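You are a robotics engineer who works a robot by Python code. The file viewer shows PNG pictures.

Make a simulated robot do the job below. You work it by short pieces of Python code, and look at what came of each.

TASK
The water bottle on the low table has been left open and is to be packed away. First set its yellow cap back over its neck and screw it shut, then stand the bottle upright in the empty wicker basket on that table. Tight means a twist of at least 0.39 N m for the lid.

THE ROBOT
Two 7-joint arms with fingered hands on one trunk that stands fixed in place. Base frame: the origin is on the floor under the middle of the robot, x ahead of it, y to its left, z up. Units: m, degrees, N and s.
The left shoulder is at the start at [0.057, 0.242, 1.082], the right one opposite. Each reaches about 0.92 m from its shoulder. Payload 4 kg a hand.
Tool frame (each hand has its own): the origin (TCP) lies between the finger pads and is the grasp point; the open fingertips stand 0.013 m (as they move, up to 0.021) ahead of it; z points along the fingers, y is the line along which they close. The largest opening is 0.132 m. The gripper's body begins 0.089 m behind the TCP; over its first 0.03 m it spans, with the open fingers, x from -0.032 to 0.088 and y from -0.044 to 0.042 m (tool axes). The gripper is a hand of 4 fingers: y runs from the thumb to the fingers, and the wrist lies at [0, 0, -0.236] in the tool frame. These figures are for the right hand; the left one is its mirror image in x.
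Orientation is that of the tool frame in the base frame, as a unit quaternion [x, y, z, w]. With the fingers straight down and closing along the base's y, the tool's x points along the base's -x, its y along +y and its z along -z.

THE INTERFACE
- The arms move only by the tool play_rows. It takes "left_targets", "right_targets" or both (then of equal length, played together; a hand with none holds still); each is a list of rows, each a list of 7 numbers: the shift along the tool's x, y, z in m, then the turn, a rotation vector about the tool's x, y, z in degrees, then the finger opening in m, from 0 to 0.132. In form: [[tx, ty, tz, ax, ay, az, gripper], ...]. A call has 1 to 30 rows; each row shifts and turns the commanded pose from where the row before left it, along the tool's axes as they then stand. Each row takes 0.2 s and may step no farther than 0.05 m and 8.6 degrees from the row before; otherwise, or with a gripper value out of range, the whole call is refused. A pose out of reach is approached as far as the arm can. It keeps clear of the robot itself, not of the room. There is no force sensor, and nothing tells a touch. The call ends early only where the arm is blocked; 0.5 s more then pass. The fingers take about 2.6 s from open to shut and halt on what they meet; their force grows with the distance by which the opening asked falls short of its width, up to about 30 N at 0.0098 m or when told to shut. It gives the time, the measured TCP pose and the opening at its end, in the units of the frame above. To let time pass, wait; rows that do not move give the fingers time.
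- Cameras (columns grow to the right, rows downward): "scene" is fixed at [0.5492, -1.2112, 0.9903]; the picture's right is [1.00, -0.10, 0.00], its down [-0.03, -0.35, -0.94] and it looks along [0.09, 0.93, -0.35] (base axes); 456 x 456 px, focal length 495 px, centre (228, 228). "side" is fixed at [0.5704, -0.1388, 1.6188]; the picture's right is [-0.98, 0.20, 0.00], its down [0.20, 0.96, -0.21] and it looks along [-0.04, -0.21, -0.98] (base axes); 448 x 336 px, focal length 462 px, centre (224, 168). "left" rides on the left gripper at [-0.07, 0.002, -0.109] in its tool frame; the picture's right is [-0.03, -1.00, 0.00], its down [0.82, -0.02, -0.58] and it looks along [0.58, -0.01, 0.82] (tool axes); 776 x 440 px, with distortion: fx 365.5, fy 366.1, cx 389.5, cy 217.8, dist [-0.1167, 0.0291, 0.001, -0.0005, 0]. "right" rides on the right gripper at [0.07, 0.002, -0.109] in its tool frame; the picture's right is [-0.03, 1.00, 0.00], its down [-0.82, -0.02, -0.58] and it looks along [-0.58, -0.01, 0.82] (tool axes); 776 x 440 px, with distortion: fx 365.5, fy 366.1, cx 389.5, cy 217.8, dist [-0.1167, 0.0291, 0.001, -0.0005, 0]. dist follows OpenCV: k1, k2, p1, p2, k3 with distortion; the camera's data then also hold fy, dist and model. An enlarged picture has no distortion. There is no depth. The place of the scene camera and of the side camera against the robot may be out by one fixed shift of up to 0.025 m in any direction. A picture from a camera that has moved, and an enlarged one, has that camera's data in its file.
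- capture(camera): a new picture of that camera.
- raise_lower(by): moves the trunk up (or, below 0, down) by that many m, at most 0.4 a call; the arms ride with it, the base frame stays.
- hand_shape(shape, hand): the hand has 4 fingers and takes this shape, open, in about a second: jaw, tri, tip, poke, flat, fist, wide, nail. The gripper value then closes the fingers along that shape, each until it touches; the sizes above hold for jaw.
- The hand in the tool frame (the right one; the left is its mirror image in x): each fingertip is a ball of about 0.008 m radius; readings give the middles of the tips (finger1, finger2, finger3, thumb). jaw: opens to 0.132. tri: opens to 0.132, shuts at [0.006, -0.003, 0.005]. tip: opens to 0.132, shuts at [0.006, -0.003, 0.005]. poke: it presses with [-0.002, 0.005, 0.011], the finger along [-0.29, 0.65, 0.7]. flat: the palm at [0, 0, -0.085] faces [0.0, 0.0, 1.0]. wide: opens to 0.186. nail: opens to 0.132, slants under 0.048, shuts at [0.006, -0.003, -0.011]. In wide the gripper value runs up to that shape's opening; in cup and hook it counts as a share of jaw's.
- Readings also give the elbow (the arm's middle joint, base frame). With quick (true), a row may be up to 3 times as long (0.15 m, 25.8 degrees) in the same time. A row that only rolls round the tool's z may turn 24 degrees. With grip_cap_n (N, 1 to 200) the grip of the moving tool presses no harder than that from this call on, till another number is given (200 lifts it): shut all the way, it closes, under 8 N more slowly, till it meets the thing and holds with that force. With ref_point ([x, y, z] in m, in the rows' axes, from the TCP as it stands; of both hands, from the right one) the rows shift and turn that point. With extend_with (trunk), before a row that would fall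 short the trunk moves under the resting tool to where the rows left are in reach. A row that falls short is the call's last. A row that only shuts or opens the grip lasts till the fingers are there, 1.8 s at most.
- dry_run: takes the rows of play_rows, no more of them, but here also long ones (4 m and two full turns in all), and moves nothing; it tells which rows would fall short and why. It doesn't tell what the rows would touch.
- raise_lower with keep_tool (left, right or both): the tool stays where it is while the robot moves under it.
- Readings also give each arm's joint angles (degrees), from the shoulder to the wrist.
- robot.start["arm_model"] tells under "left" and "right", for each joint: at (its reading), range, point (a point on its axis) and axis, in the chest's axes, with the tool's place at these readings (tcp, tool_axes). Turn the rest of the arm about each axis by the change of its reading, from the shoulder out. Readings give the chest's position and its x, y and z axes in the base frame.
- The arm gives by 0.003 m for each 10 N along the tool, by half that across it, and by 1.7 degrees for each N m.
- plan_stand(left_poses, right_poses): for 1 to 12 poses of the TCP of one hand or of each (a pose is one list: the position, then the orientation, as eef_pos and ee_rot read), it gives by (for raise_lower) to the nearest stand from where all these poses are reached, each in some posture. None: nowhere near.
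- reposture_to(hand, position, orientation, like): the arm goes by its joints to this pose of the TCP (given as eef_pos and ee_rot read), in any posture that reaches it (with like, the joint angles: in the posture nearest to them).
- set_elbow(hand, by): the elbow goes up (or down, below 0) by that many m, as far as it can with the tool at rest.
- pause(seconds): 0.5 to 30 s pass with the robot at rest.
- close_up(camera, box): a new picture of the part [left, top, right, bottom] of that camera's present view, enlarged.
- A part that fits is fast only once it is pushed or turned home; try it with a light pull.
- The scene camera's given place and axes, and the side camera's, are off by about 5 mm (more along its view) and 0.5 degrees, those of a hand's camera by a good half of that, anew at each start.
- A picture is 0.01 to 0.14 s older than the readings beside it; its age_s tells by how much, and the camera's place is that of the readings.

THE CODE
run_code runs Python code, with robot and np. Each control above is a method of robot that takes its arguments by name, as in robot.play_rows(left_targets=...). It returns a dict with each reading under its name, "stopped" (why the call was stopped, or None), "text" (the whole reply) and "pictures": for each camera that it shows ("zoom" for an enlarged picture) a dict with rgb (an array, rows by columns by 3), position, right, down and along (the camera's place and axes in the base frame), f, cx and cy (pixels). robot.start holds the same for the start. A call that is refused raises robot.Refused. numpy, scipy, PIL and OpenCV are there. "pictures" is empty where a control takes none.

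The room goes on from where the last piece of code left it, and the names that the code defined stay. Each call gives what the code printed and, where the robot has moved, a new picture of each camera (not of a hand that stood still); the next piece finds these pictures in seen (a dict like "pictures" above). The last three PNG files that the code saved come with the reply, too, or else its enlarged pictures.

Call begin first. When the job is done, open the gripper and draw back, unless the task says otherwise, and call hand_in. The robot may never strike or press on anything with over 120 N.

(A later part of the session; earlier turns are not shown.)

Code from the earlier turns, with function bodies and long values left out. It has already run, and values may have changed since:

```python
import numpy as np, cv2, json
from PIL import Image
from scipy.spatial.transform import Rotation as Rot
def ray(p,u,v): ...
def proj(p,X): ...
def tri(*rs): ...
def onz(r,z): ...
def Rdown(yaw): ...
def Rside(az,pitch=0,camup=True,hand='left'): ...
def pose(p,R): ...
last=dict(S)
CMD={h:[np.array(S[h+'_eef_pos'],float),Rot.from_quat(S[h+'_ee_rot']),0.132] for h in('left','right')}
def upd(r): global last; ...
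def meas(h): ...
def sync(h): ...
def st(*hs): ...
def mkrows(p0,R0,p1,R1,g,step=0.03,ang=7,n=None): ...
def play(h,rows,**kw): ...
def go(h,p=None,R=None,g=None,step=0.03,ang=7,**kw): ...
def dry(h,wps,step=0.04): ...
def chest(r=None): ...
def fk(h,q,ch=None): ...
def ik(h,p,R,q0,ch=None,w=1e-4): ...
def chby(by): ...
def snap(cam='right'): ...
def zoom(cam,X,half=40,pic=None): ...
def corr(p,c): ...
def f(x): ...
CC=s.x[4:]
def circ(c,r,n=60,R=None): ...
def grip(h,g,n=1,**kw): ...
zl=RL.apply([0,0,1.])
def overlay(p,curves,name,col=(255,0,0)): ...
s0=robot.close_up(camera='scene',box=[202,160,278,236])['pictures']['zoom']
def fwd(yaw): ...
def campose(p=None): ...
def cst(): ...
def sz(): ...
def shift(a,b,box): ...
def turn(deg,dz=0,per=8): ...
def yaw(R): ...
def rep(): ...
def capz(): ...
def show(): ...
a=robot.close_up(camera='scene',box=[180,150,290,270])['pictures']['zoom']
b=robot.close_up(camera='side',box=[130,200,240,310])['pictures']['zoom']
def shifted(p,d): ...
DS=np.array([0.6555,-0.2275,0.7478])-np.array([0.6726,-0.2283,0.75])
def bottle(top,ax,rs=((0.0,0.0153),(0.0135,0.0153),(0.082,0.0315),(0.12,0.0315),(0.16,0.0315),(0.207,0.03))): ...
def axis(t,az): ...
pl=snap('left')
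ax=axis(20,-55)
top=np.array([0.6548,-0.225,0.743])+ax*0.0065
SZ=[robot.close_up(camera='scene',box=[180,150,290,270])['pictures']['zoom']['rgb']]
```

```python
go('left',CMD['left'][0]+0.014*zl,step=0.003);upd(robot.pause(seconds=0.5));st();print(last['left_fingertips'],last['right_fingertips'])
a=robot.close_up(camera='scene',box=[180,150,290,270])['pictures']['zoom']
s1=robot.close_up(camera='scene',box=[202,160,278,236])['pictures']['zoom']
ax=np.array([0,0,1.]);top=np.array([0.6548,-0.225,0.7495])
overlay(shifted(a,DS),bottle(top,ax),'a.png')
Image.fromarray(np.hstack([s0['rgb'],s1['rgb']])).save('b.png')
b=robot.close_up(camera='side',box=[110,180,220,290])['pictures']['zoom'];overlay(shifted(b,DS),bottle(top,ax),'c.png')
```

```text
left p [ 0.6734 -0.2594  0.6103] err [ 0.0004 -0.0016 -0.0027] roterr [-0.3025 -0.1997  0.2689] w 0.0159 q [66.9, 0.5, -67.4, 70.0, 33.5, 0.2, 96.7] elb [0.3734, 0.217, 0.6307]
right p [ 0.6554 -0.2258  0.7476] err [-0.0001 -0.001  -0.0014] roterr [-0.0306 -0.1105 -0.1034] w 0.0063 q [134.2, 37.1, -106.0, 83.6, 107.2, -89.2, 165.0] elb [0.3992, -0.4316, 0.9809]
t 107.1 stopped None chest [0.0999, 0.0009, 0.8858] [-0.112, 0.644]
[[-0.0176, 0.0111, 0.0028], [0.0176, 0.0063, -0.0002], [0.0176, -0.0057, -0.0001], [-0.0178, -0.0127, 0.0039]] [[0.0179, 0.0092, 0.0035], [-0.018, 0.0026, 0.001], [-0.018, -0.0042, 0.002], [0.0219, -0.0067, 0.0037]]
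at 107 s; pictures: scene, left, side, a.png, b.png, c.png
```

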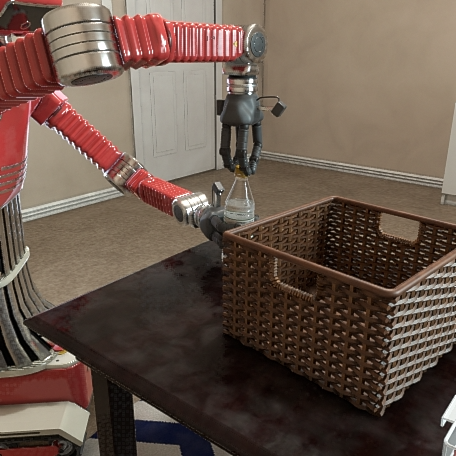

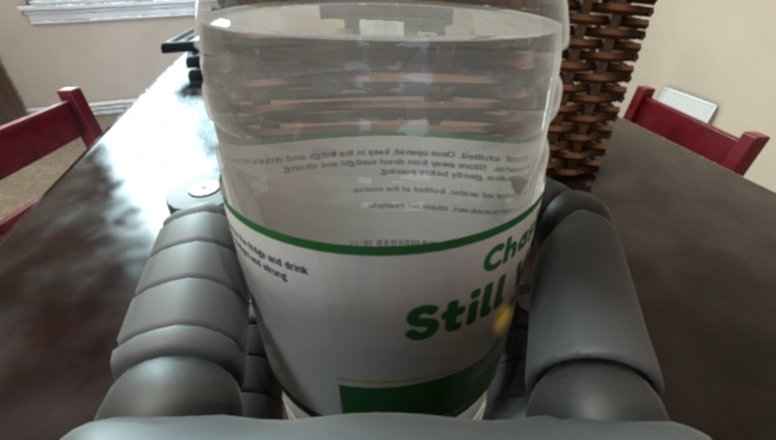

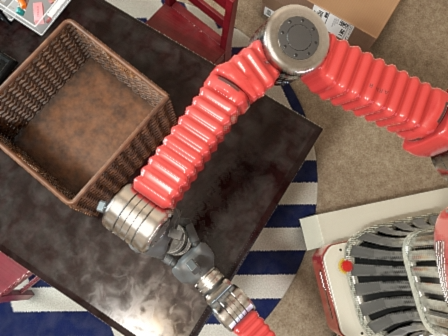

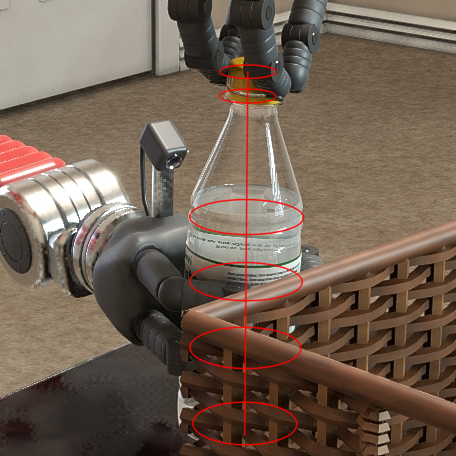

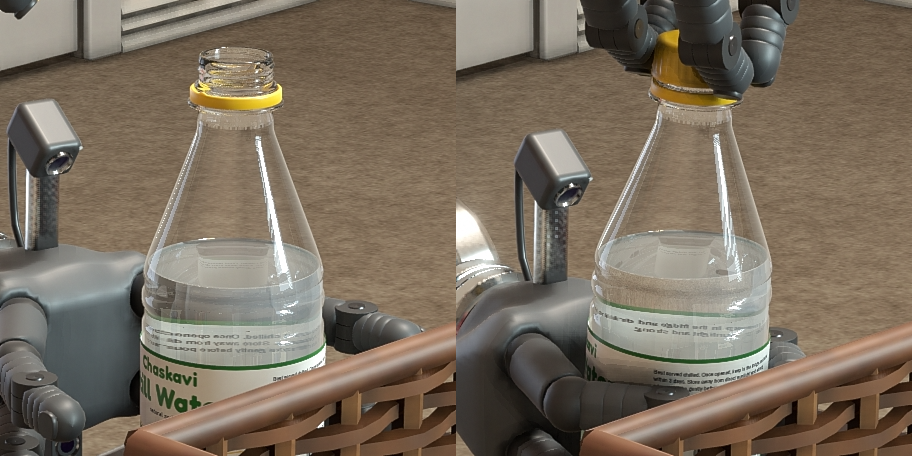

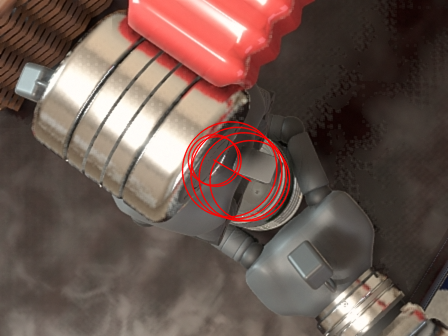

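```python
go('left',CMD['left'][0]+0.010*zl,step=0.003);upd(robot.pause(seconds=0.5));st();print(last['left_fingertips'],last['right_fingertips'])
s1=robot.close_up(camera='scene',box=[202,160,278,236])['pictures']['zoom']
grip('right',0.02,2);grip('right',0.05,2);st('right')
go('right',CMD['right'][0]+[0,0,0.05],step=0.012);st()
s2=robot.close_up(camera='scene',box=[202,160,278,236])['pictures']['zoom']
Image.fromarray(np.hstack([s0['rgb'],s1['rgb'],s2['rgb']])).save('b.png')
```

```text
left p [ 0.6767 -0.2672  0.6107] err [-0.0013 -0.0007 -0.0023] roterr [-0.1108 -0.0297  0.1583] w 0.0153 q [68.0, -0.9, -68.0, 67.6, 34.0, 1.1, 97.0] elb [0.38, 0.2061, 0.6382]
right p [ 0.6555 -0.226   0.7473] err [ 0.     -0.0012 -0.0017] roterr [-0.0306 -0.1105 -0.1034] w 0.0063 q [134.2, 37.2, -106.0, 83.6, 107.1, -89.1, 165.1] elb [0.3992, -0.4316, 0.9809]
t 108.8 stopped None chest [0.0999, 0.0009, 0.8859] [-0.112, 0.644]
[[-0.0176, 0.0111, 0.0028], [0.0176, 0.0063, -0.0002], [0.017, -0.0071, 0.0], [-0.0177, -0.0116, 0.0038]] [[0.0179, 0.0092, 0.0035], [-0.018, 0.0026, 0.001], [-0.018, -0.0042, 0.002], [0.0203, -0.0063, 0.0031]]
right p [ 0.6568 -0.2248  0.7498] err [0.0013 0.     0.0008] roterr [ 0.1105 -0.0306 -0.1034] w 0.0504 q [134.2, 37.1, -105.9, 83.5, 107.3, -89.3, 165.0] elb [0.3992, -0.4316, 0.9809]
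t 113.2 stopped None chest [0.0998, 0.0009, 0.8859] [-0.112, 0.644]
left p [ 0.6768 -0.2674  0.6106] err [-0.0012 -0.0009 -0.0024] roterr [-0.1918 -0.1701  0.1583] w 0.0154 q [68.0, -0.9, -68.1, 67.6, 37.0, 1.0, 93.9] elb [0.3764, 0.2093, 0.6378]
right p [ 0.6553 -0.226   0.8   ] err [-0.0002 -0.0012  0.001 ] roterr [ 0.1105 -0.0306 -0.1034] w 0.0504 q [139.0, 35.6, -106.0, 80.0, 111.0, -93.5, 163.1] elb [0.3947, -0.4266, 1.0028]
t 114.7 stopped None chest [0.0997, 0.0009, 0.886] [-0.112, 0.644]
at 115 s; pictures: scene, right, left, side, b.png
```

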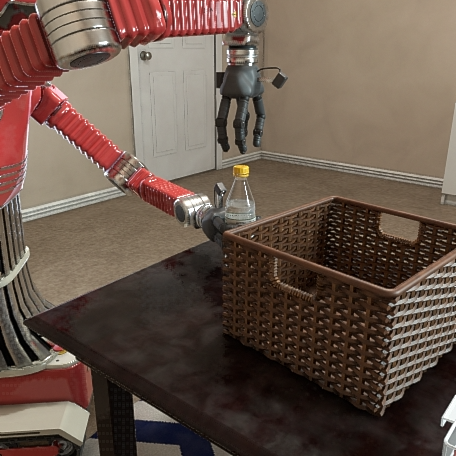

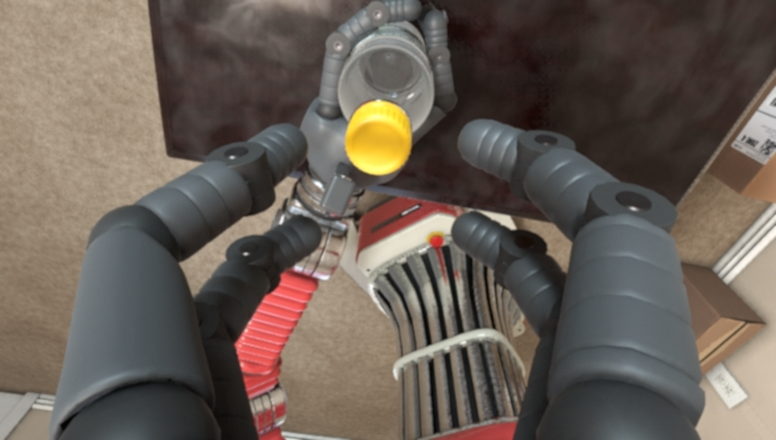

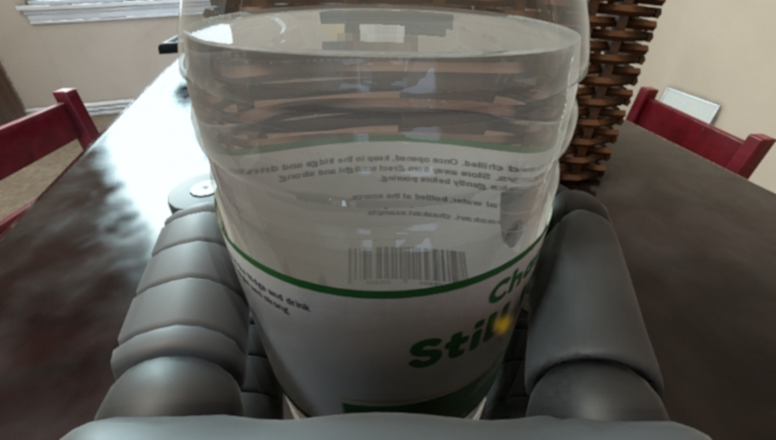

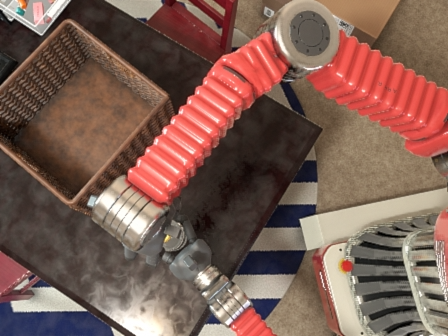

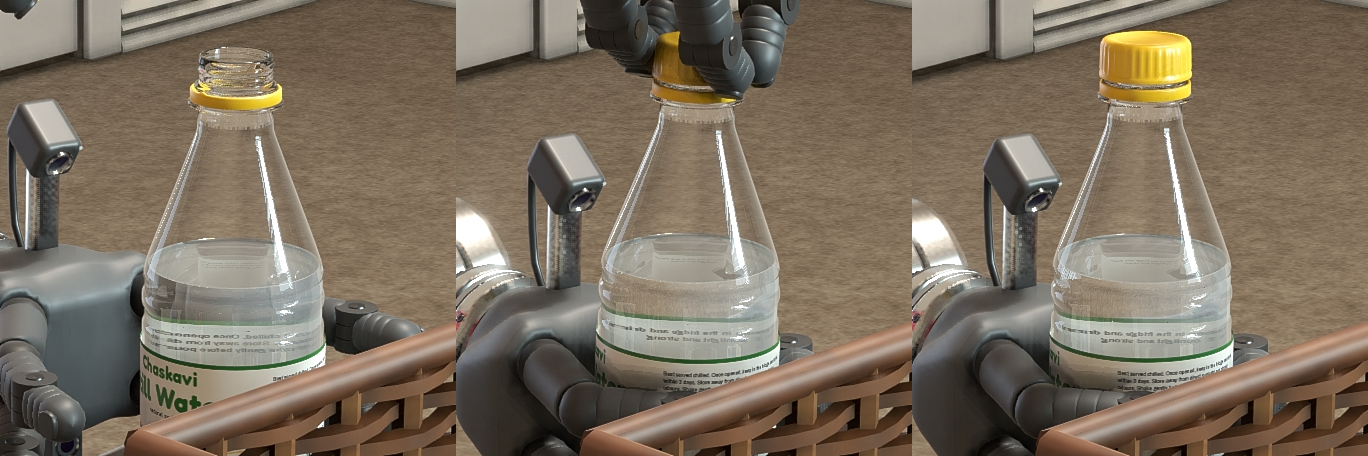

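```python
go('left',CMD['left'][0]+[0,0,-0.003],step=0.0015);grip('left',0.0,4,grip_cap_n=20);upd(robot.pause(seconds=0.5));st('left');print(last['left_fingertips'])
s2=robot.close_up(camera='scene',box=[202,160,278,236])['pictures']['zoom']
Image.fromarray(np.hstack([s0['rgb'],s2['rgb']])).save('b.png')
turn(-121,per=12)
upd(robot.pause(seconds=0.5));K1=zoom('right',[0.655,-0.225,0.75],60)
turn(-84,per=12)
upd(robot.pause(seconds=0.5));K2=zoom('right',[0.655,-0.225,0.75],60);st('right');print(yaw(CMD['right'][1]))
Image.fromarray(np.hstack([K1['rgb'],K2['rgb']])).save('a.png')
```

```text
left p [ 0.6788 -0.2668  0.6097] err [ 0.0008 -0.0003 -0.0003] roterr [ 0.0702 -0.0405  0.1987] w 0.0157 q [68.1, -0.9, -68.2, 67.4, 37.1, 0.9, 93.9] elb [0.3763, 0.2066, 0.6382]
t 116.8 stopped None chest [0.0994, 0.0009, 0.886] [-0.112, 0.644]
[[-0.0178, 0.0031, 0.0002], [0.0179, 0.0046, 0.0005], [0.0176, -0.0061, -0.0003], [-0.019, -0.0078, 0.0018]]
right p [ 0.6548 -0.2261  0.801 ] err [-0.0007 -0.0013  0.002 ] roterr [ 0.2228 -0.1264 -0.0737] w 0.0504 q [128.9, 36.8, -89.4, 80.2, 101.3, -102.0, -39.3] elb [0.4092, -0.429, 0.9656]
t 122.2 stopped None chest [0.0994, 0.001, 0.8857] [-0.112, 0.644]
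-6.000000000000033
at 122 s; pictures: scene, right, left, side, b.png, a.png
```

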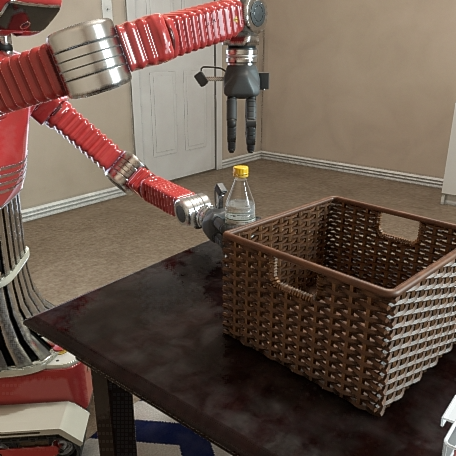

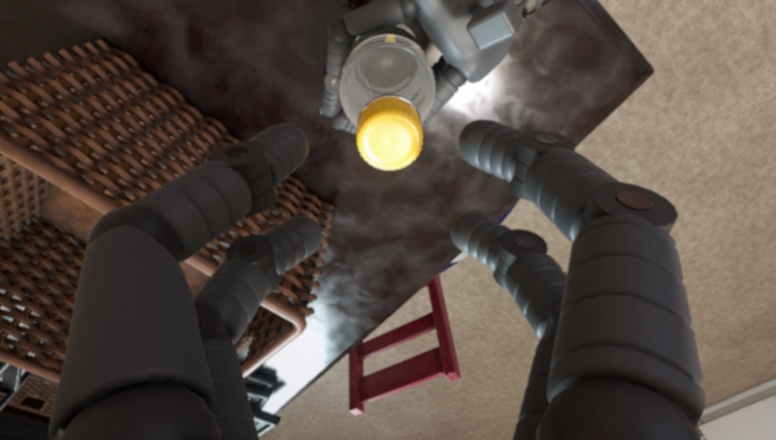

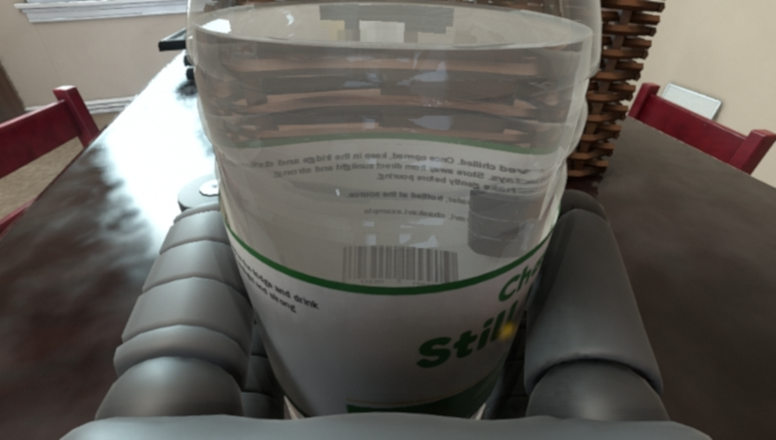

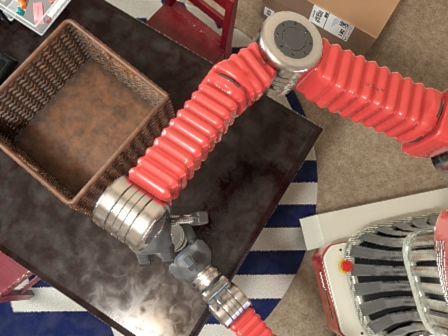

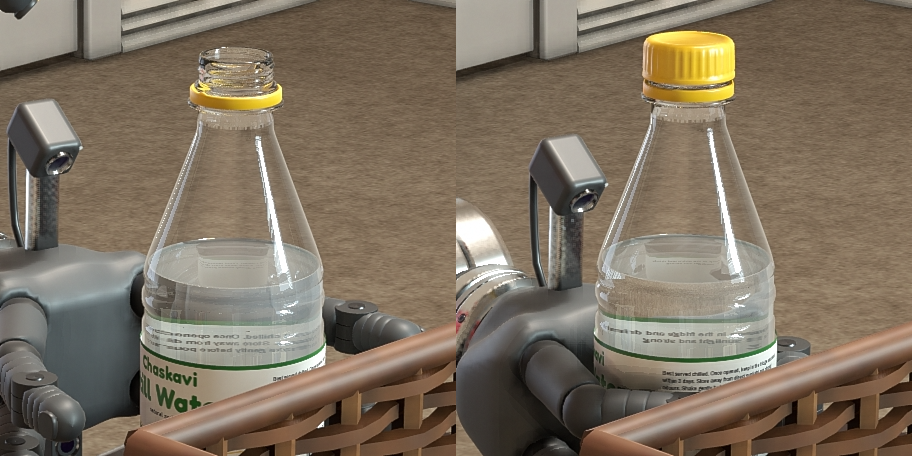

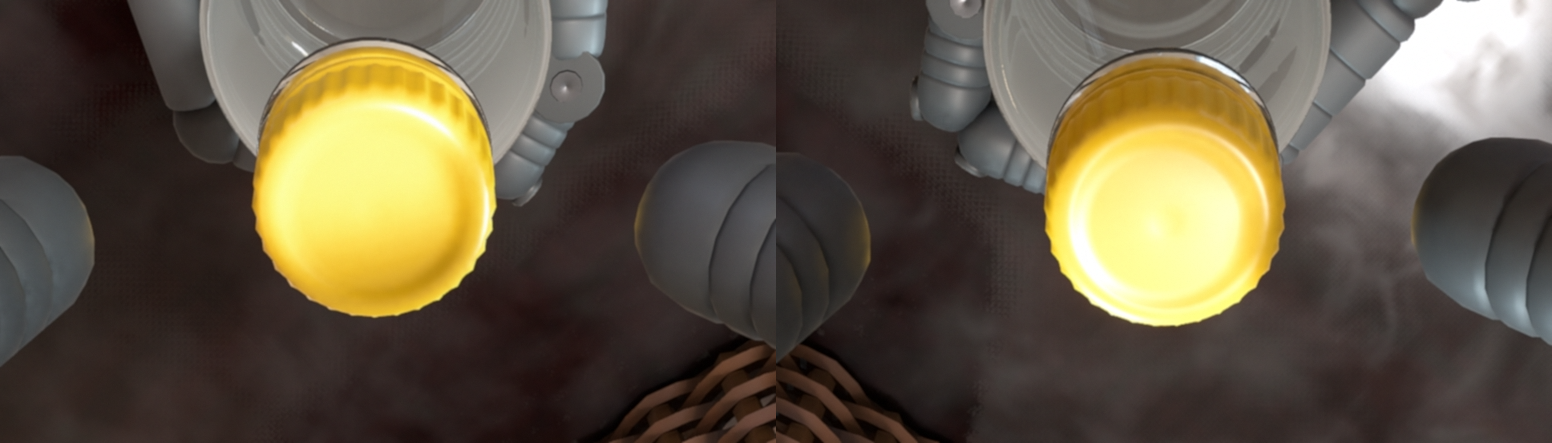

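```python
Kc=[corr(K1,CC),corr(K2,CC)]
print(tri(ray(Kc[0],375,206),ray(Kc[1],1165-776,222)))
for k,uv,w in zip(Kc,[(375,206),(389,222)],(243,240)):
    o,d=ray(k,*uv);print(o+d*(0.0305*k['f']/w)/(d@k['along']),onz((o,d),0.751))
capP=np.mean([onz(ray(k,*uv),0.751) for k,uv in zip(Kc,[(375,206),(389,222)])],0);print(capP)
go('right',np.r_[capP[:2],0.77]+[0.0005,0.0006,0],Rdown(0),g=0.034,step=0.01)
go('right',np.r_[capP[:2],0.752]+[0.0005,0.0006,0],Rdown(0),step=0.005);upd(robot.pause(seconds=0.5));st('right');cst()
CZ=[capz()];SZ=[sz()];show()
```

```text
(array([ 0.6547, -0.2238,  0.7514]), [0.0007780900169184816, 0.0007780900169183436])
[ 0.6543 -0.2226  0.7527] [ 0.6542 -0.2233  0.751 ]
[ 0.6548 -0.2243  0.7526] [ 0.6555 -0.2244  0.751 ]
[ 0.6548 -0.2239  0.751 ]
right p [ 0.6538 -0.2245  0.7521] err [-0.0015 -0.0012  0.0001] roterr [0.1146 0.1146 0.1146] w 0.0334 q [125.2, 38.0, -91.1, 83.6, 99.3, -97.6, -43.9] elb [0.411, -0.4369, 0.9428]
t 124.9 stopped None chest [0.0995, 0.001, 0.8855] [-0.112, 0.644]
cam-based p [ 0.6543 -0.2245  0.7508] err [-0.001  -0.0012 -0.0012] rot [ 0.1654  0.1065 -0.0543]
at 125 s; pictures: scene, right, left, side, a.png, b.png
```

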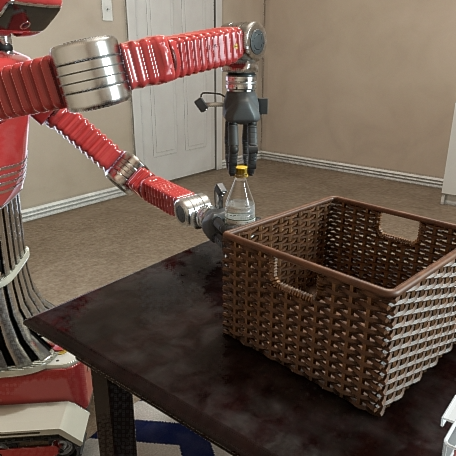

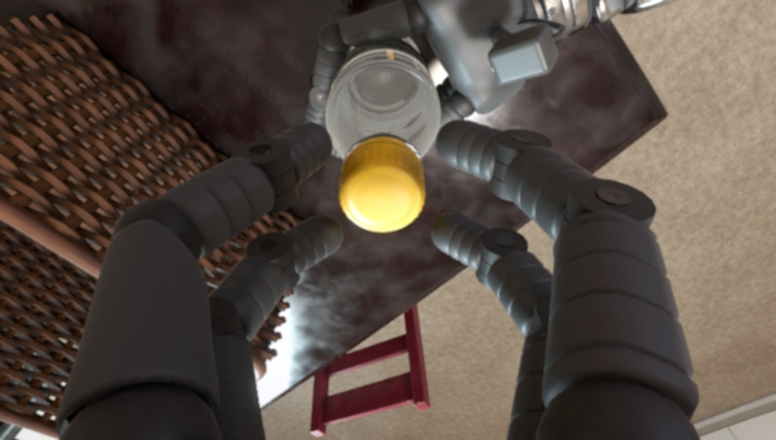

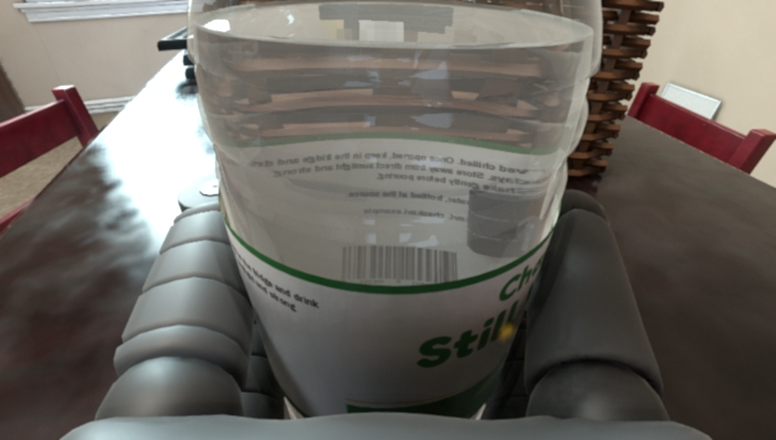

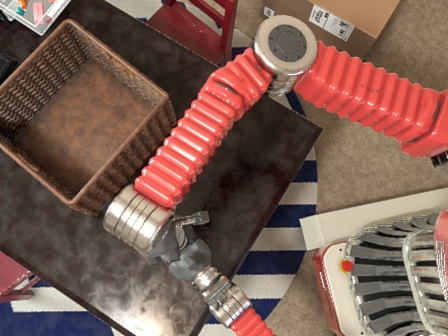

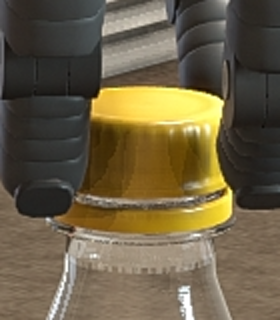

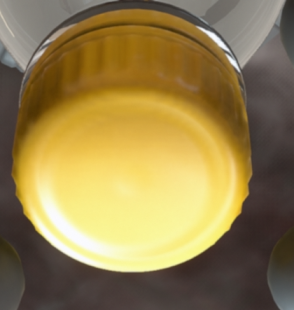

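```python
go('right',CMD['right'][0]+[0,-0.0008,0])
def lag():
    upd(robot.pause(seconds=0.5));p,R=campose()
    return (R*CMD['right'][1].inv()).as_rotvec(degrees=True)[2],(meas('right')[1]*CMD['right'][1].inv()).as_rotvec(degrees=True)[2]
turn(-9);bl=[]
for k in range(3):
    turn(3);bl.append(lag())
print('baseline',np.round(bl,2));b0=np.mean(bl)
grip('right',0.0,6,grip_cap_n=12);print(lag(),last['right_fingertips'])
L0=snap('left')['rgb'];CZ=[capz()];SZ=[sz()]
for k in range(10):
    r=turn(3,per=1.5);l=lag();sl=shift(L0,snap('left')['rgb'],(410,325,480,370))
    print(3*(k+1),'lag',np.round(l,2),'torque %.2f'%((np.mean(l)-b0)/1.7),'label',sl,last['left_gripper_width'],last['right_gripper_width'])
    if k%2: CZ.append(capz());SZ.append(sz())
    if r['stopped'] or (np.mean(l)-b0)/1.7>0.55 or abs(sl[0][0])>15: break
CZ.append(capz());SZ.append(sz());show()
```

```text
baseline [[0.01 0.19]
 [0.06 0.21]
 [0.13 0.23]]
(np.float64(-0.014512733703584706), np.float64(0.22918265968774365)) [[0.0185, 0.0081, 0.0034], [-0.0178, 0.0106, 0.0043], [-0.0176, -0.0114, 0.0038], [0.0199, -0.0049, 0.0042]]
3 lag [0.11 0.25] torque 0.03 label (array([-0.69,  0.19]), 1.0) 0.0154 0.0032
6 lag [0.33 0.5 ] torque 0.16 label (array([-1.44,  0.44]), 1.0) 0.0154 0.0032
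9 lag [0.57 0.74] torque 0.30 label (array([-2.31,  0.44]), 1.0) 0.0154 0.0032
12 lag [0.63 0.75] torque 0.32 label (array([-5.69,  2.06]), 0.98) 0.0155 0.0034
15 lag [0.8  0.86] torque 0.41 label (array([-5.69,  1.94]), 0.98) 0.0155 0.0032
18 lag [1.27 1.32] torque 0.68 label (array([-9.81,  5.81]), 0.95) 0.0155 0.0032
at 139 s; pictures: scene, right, left, side, a.png, b.png
```

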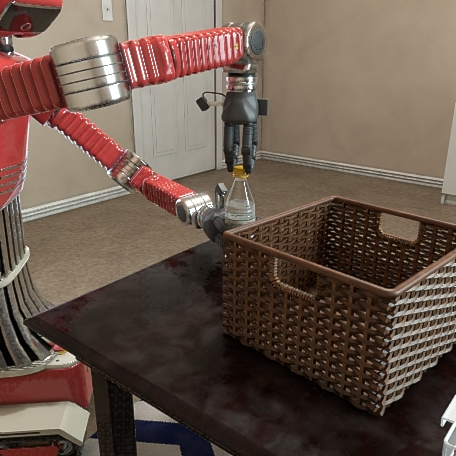

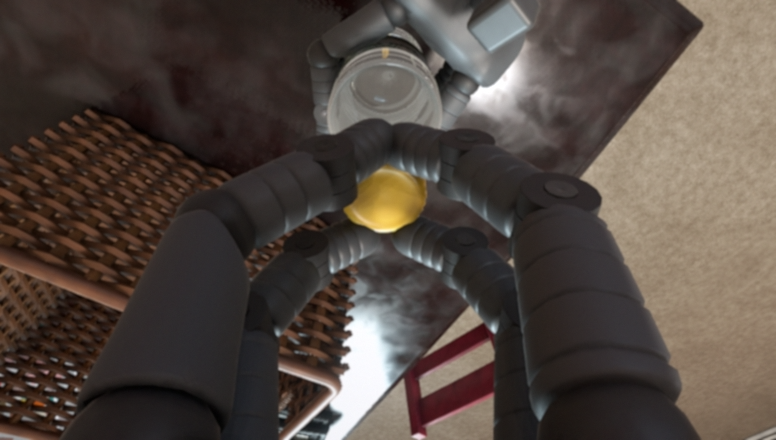

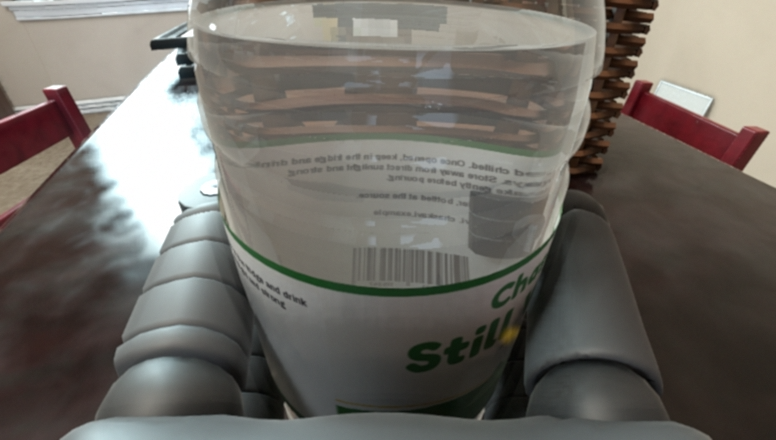

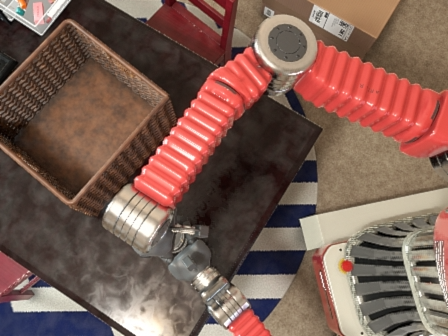

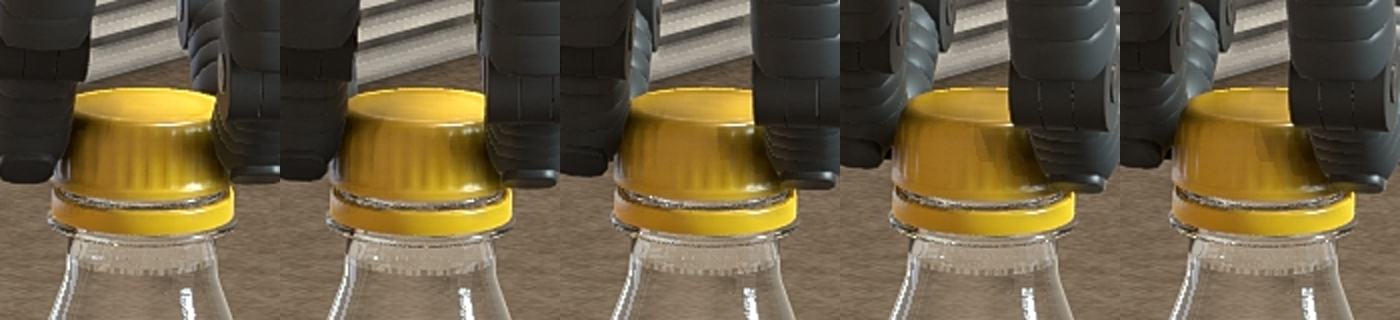

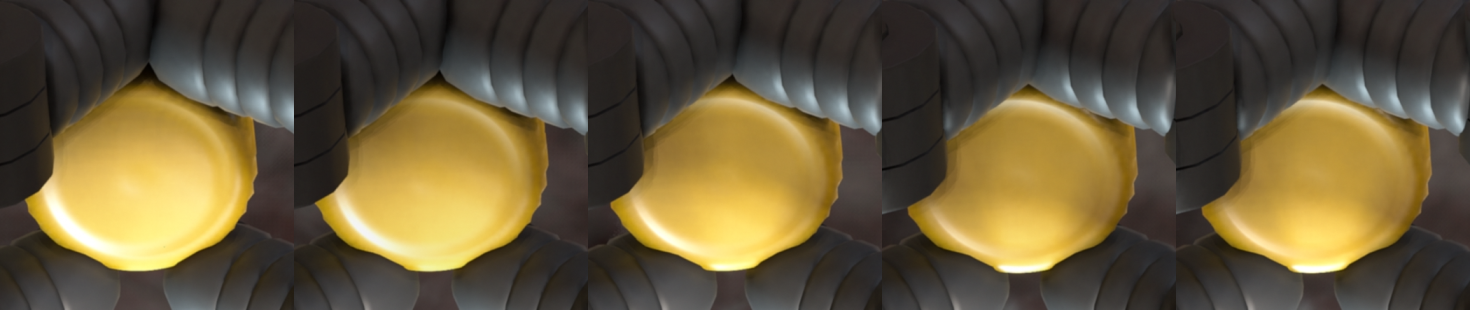

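```python
grip('right',0.02,2);grip('right',0.05,2)
go('right',CMD['right'][0]+[0,0,0.05],step=0.012);st('right')
grip('left',0.0,3,grip_cap_n=5)
SZ=[robot.close_up(camera='scene',box=[202,160,278,236])['pictures']['zoom']['rgb']]
for g in(0.04,0.07,0.1,0.132):
    grip('left',g,2);print(g,last['left_gripper_width'],last['left_fingertips'])
    if g in(0.07,0.132):SZ.append(robot.close_up(camera='scene',box=[202,160,278,236])['pictures']['zoom']['rgb'])
st('left')
Image.fromarray(np.hstack(SZ)).save('a.png')
```

```text
right p [ 0.6547 -0.2248  0.8032] err [-0.0006 -0.0007  0.0012] roterr [ 0.2263 -0.0358  0.0547] w 0.049 q [129.1, 36.5, -90.1, 79.8, 101.8, -101.7, -27.5] elb [0.4099, -0.4282, 0.9671]
t 142.9 stopped None chest [0.0985, -0.0001, 0.8874] [-0.112, 0.644]
0.04 0.0396 [[-0.0185, 0.0279, 0.0049], [0.0187, 0.0275, 0.005], [0.0178, -0.0283, 0.0045], [-0.0185, -0.0281, 0.0052]]
0.07 0.0692 [[-0.0185, 0.0429, 0.0049], [0.018, 0.0422, 0.0045], [0.018, -0.0419, 0.0048], [-0.0194, -0.0432, 0.0046]]
0.1 0.0984 [[-0.0182, 0.0579, 0.0065], [0.018, 0.0571, 0.0057], [0.0176, -0.0572, 0.0063], [-0.0195, -0.0575, 0.005]]
0.132 0.1319 [[-0.0178, 0.0741, 0.0064], [0.0174, 0.074, 0.0062], [0.0179, -0.0734, 0.0066], [-0.019, -0.0736, 0.0048]]
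left p [ 0.6776 -0.266   0.6085] err [-0.0004  0.0005 -0.0015] roterr [-0.081  -0.1403  0.1285] w 0.1319 q [68.1, -0.9, -68.8, 66.7, 36.1, 1.8, 95.3] elb [0.3791, 0.206, 0.6394]
t 148.8 stopped None chest [0.0987, -0.0001, 0.8873] [-0.112, 0.644]
at 149 s; pictures: scene, right, left, side, a.png
```

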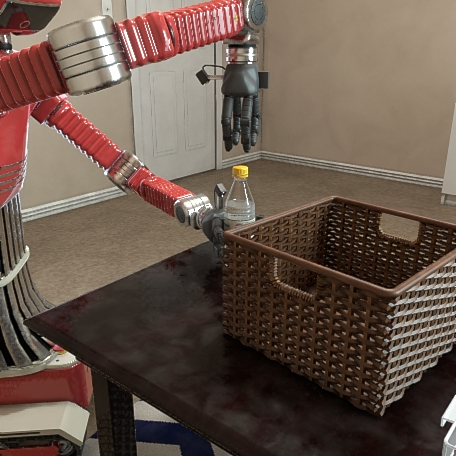

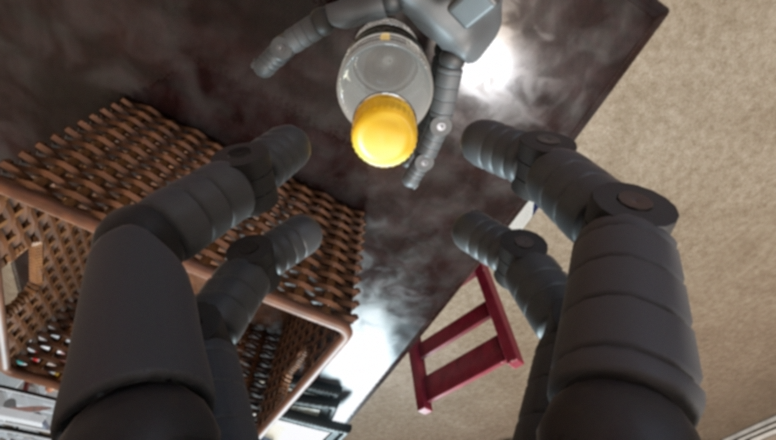

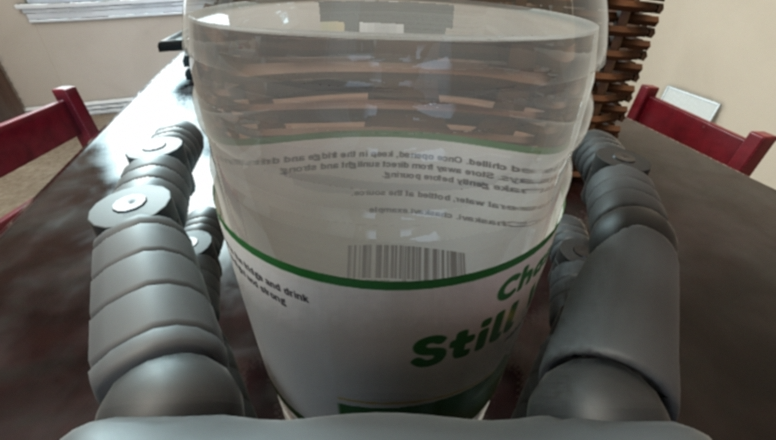

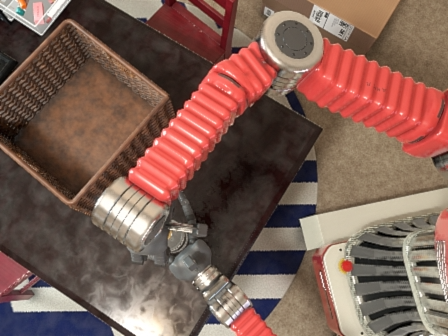

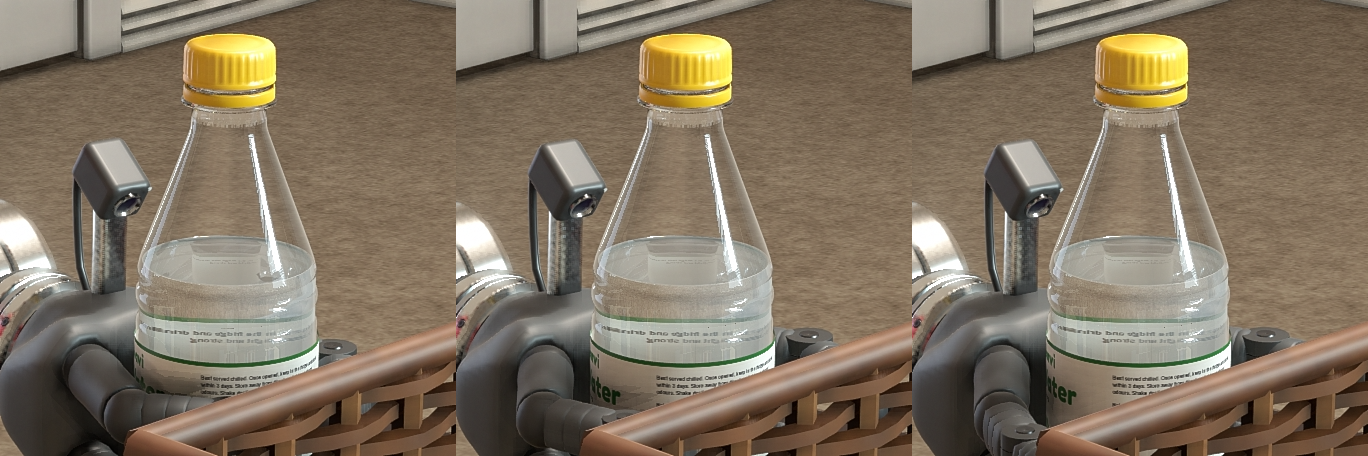

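```python
go('left',CMD['left'][0]-0.10*zl,step=0.012)
go('left',CMD['left'][0]-0.10*zl+[0,0,0.03],step=0.025)
go('left',[0.56,-0.04,0.76],Rside(-62,-10));st('left')
def Rtilt(az,t,yw):
    return Rot.from_rotvec(-np.radians(t)*np.array([-np.sin(np.radians(az)),np.cos(np.radians(az)),0]))*Rdown(yw)
print(Rtilt(-20,20,-110).as_matrix())
for t in(15,20,25):
  RT=Rtilt(-20,t,-110)
  for by in(-0.2,-0.15,-0.1):
    ch=chby(by);q=np.array(last['right_joint angles']);out=[]
    for p in([0.653,-0.224,0.75],[0.653,-0.224,0.96],[0.745,-0.515,0.96],[0.745,-0.515,0.755]):
        q,e=ik('right',np.array(p),RT,q,ch);out.append((q[[3,5,6]].round(0).tolist(),round(float(e),3)))
    print(t,by,out)
```

```text
left p [ 0.5607 -0.04    0.7586] err [ 0.0007  0.     -0.0014] roterr [ 0.2002 -0.0474  0.1123] w 0.1319 q [53.3, 37.0, -50.5, 123.2, 42.8, -8.6, 96.4] elb [0.2858, 0.4385, 0.6328]
t 154.0 stopped None chest [0.0987, -0.0002, 0.8873] [-0.112, 0.644]
[[ 0.342   0.883   0.3214]
 [ 0.9397 -0.3214 -0.117 ]
 [ 0.      0.342  -0.9397]]
15 -0.2 [([100.0, -91.0, 76.0], 0.0), ([78.0, -110.0, 65.0], 0.0), ([10.0, -102.0, 2.0], 0.007), ([56.0, -89.0, 25.0], 0.0)]
15 -0.15 [([98.0, -87.0, 76.0], 0.0), ([81.0, -110.0, 66.0], 0.0), ([10.0, -99.0, 2.0], 0.002), ([53.0, -88.0, 23.0], 0.0)]
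15 -0.1 [([94.0, -82.0, 75.0], 0.0), ([84.0, -106.0, 67.0], 0.0), ([17.0, -95.0, 6.0], 0.0), ([47.0, -78.0, 22.0], 0.0)]
20 -0.2 [([104.0, -93.0, 79.0], 0.0), ([83.0, -111.0, 67.0], 0.0), ([29.0, -100.0, 11.0], 0.0), ([64.0, -83.0, 30.0], 0.0)]
20 -0.15 [([102.0, -87.0, 79.0], 0.0), ([87.0, -110.0, 69.0], 0.0), ([37.0, -98.0, 15.0], 0.0), ([61.0, -81.0, 28.0], 0.0)]
20 -0.1 [([99.0, -82.0, 79.0], 0.0), ([89.0, -105.0, 69.0], 0.0), ([39.0, -93.0, 17.0], 0.0), ([56.0, -75.0, 27.0], 0.0)]
25 -0.2 [([108.0, -91.0, 83.0], 0.0), ([88.0, -109.0, 70.0], 0.0), ([44.0, -97.0, 19.0], 0.0), ([71.0, -79.0, 34.0], 0.0)]
25 -0.15 [([106.0, -86.0, 83.0], 0.0), ([92.0, -108.0, 71.0], 0.0), ([49.0, -95.0, 21.0], 0.0), ([68.0, -77.0, 33.0], 0.0)]
25 -0.1 [([103.0, -83.0, 83.0], 0.0), ([94.0, -104.0, 72.0], 0.0), ([51.0, -90.0, 23.0], 0.0), ([64.0, -72.0, 31.0], 0.0)]
at 154 s; pictures: scene, left, side
```

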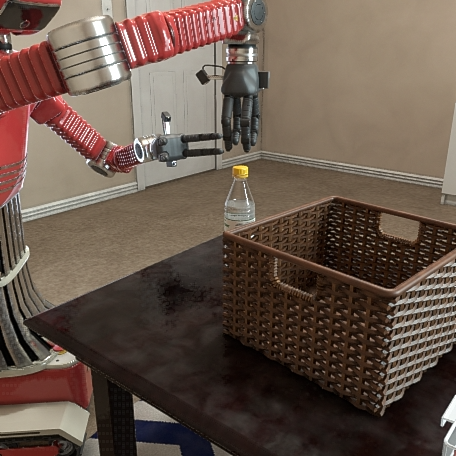

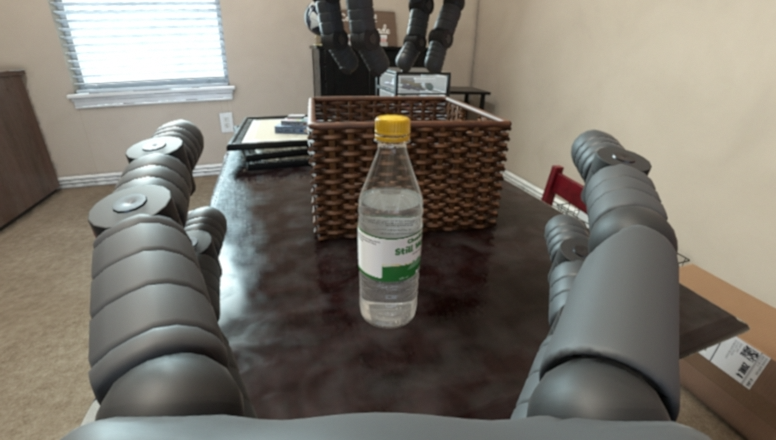

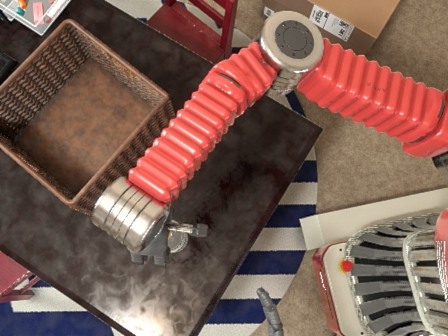

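```python
RT=Rtilt(-20,20,-110)
go('right',[0.653,-0.224,0.86],step=0.02)
r=upd(robot.raise_lower(by=0.05,keep_tool='both'));print(r['text']);st();cst()
dry('right',[([0.653,-0.224,0.96],RT),([0.745,-0.515,0.965],RT),([0.745,-0.515,0.755],RT)])
```

```text
clock: 156.6
left_eef_pos: [0.5609, -0.0395, 0.7581]
left_ee_rot: [0.33, 0.551, -0.395, 0.657]
left_gripper_width: 0.1319
left_shape: jaw
left_fingertips: [[-0.0178, 0.0741, 0.0064], [0.0174, 0.074, 0.0062], [0.0179, -0.0734, 0.0066], [-0.019, -0.0736, 0.0048]]
left_joint angles: [51.8, 38.4, -58.8, 115.2, 39.3, 2.1, 99.2]
left_elbow: [0.2738, 0.4412, 0.6955]
right_eef_pos: [0.6546, -0.2241, 0.8591]
right_ee_rot: [0.156, 0.988, 0.002, 0.0]
right_gripper_width: 0.049
right_shape: jaw
right_fingertips: [[0.018, 0.0329, 0.0048], [-0.0183, 0.0329, 0.005], [-0.0177, -0.0329, 0.0054], [0.0177, -0.0324, 0.0047]]
right_joint angles: [127.5, 33.9, -94.2, 74.4, 103.9, -100.4, -30.9]
right_elbow: [0.3953, -0.4129, 1.0302]
trunk travel left (down, up): [-0.162, 0.594]
chest position: [0.0818, 0.0005, 0.9351]
chest axes: [[0.9491, -0.0002, -0.3151], [0.0001, 1.0, -0.0004], [0.3151, 0.0004, 0.9491]]
left p [ 0.5609 -0.0395  0.7581] err [ 0.0009  0.0005 -0.0019] roterr [-0.1217  0.0436  0.0502] w 0.1319 q [51.8, 38.4, -58.8, 115.2, 39.3, 2.1, 99.2] elb [0.2738, 0.4412, 0.6955]
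right p [ 0.6546 -0.2241  0.8591] err [ 0.0016 -0.0001 -0.0009] roterr [ 0.2263 -0.0358  0.0547] w 0.049 q [127.5, 33.9, -94.2, 74.4, 103.9, -100.4, -30.9] elb [0.3953, -0.4129, 1.0302]
t 156.6 stopped None chest [0.0818, 0.0005, 0.9351] [-0.162, 0.594]
cam-based p [ 0.6546 -0.2252  0.8582] err [ 0.0016 -0.0012 -0.0018] rot [ 0.1777  0.0027 -0.0368]
every row is in reach
right fingertips at the last pose, as now bent (base frame): [[0.783, -0.51, 0.76], [0.77, -0.544, 0.76], [0.712, -0.523, 0.738], [0.725, -0.489, 0.738]]
at 157 s; pictures: scene, right, side
```

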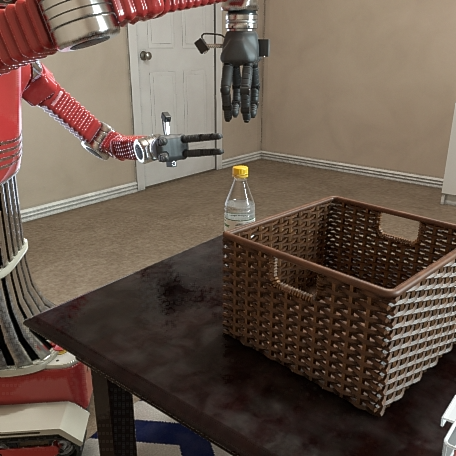

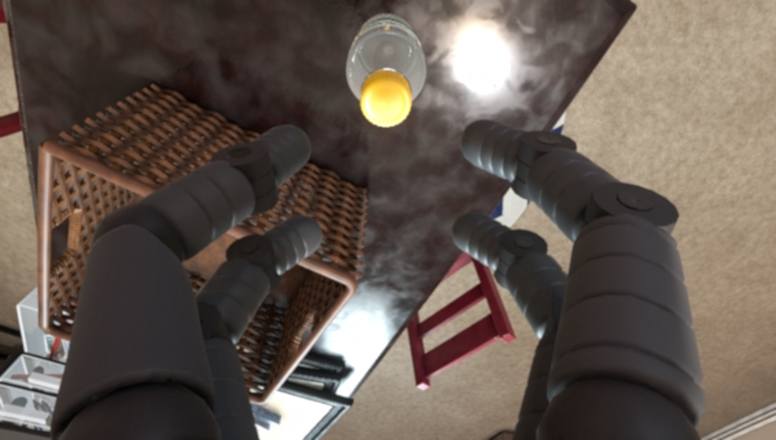

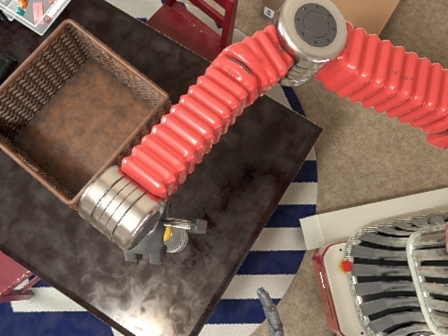

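```python
go('right',[0.653,-0.224,0.93],RT,g=0.132,ang=8);go('right',[0.665,-0.26,0.97]);st('right')
upd(robot.pause(seconds=0.5));B1=snap()
go('right',[0.745,-0.515,0.97]);st('right');upd(robot.pause(seconds=0.5));B2=snap()
go('right',[0.745,-0.515,0.84]);st('right');upd(robot.pause(seconds=0.5));B3=snap()
A_=np.array([0.6137,-0.5031,0.7201])+DS;B_=np.array([0.8429,-0.3181,0.717])+DS;C_=np.array([0.79,-0.7168,0.7169])+DS;D_=B_+C_-A_
rim=np.array([A_,B_,D_,C_,A_])
def dens(P_): return np.vstack([np.linspace(P_[i],P_[i+1],15) for i in range(len(P_)-1)])
flo=rim.copy();flo[:,2]=0.54;cen=rim[:4].mean(0);flo[:,:2]=cen[:2]+(flo[:,:2]-cen[:2])*0.92
for p,n in((B1,'a.png'),(B2,'b.png'),(B3,'c.png')): overlay(corr(p,CC),[dens(rim),dens(flo),circ([0.745,-0.515,0.54],0.032)],n,(0,255,0))
```

```text
right p [ 0.6624 -0.2613  0.9673] err [-0.0026 -0.0013 -0.0027] roterr [ 0.3383 -0.0661  0.2157] w 0.1317 q [139.4, 38.6, -95.6, 82.4, 94.7, -97.8, 61.9] elb [0.3525, -0.4381, 1.0871]
t 160.3 stopped None chest [0.0796, 0.001, 0.9381] [-0.162, 0.594]
right p [ 0.7456 -0.5158  0.9695] err [ 0.0006 -0.0008 -0.0005] roterr [ 0.2458 -0.1308  0.2042] w 0.1317 q [135.6, 34.8, -98.9, 27.7, 90.6, -93.1, 10.9] elb [0.3765, -0.4198, 1.0657]
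t 163.1 stopped None chest [0.0809, 0.0012, 0.9328] [-0.162, 0.594]
right p [ 0.7462 -0.5138  0.8415] err [0.0012 0.0012 0.0015] roterr [ 0.1001 -0.1194  0.0841] w 0.1317 q [126.5, 48.4, -100.0, 53.9, 89.3, -81.6, 24.9] elb [0.3499, -0.484, 1.0035]
t 165.1 stopped None chest [0.0808, 0.0013, 0.933] [-0.162, 0.594]
at 166 s; pictures: scene, right, side, a.png, b.png, c.png
```

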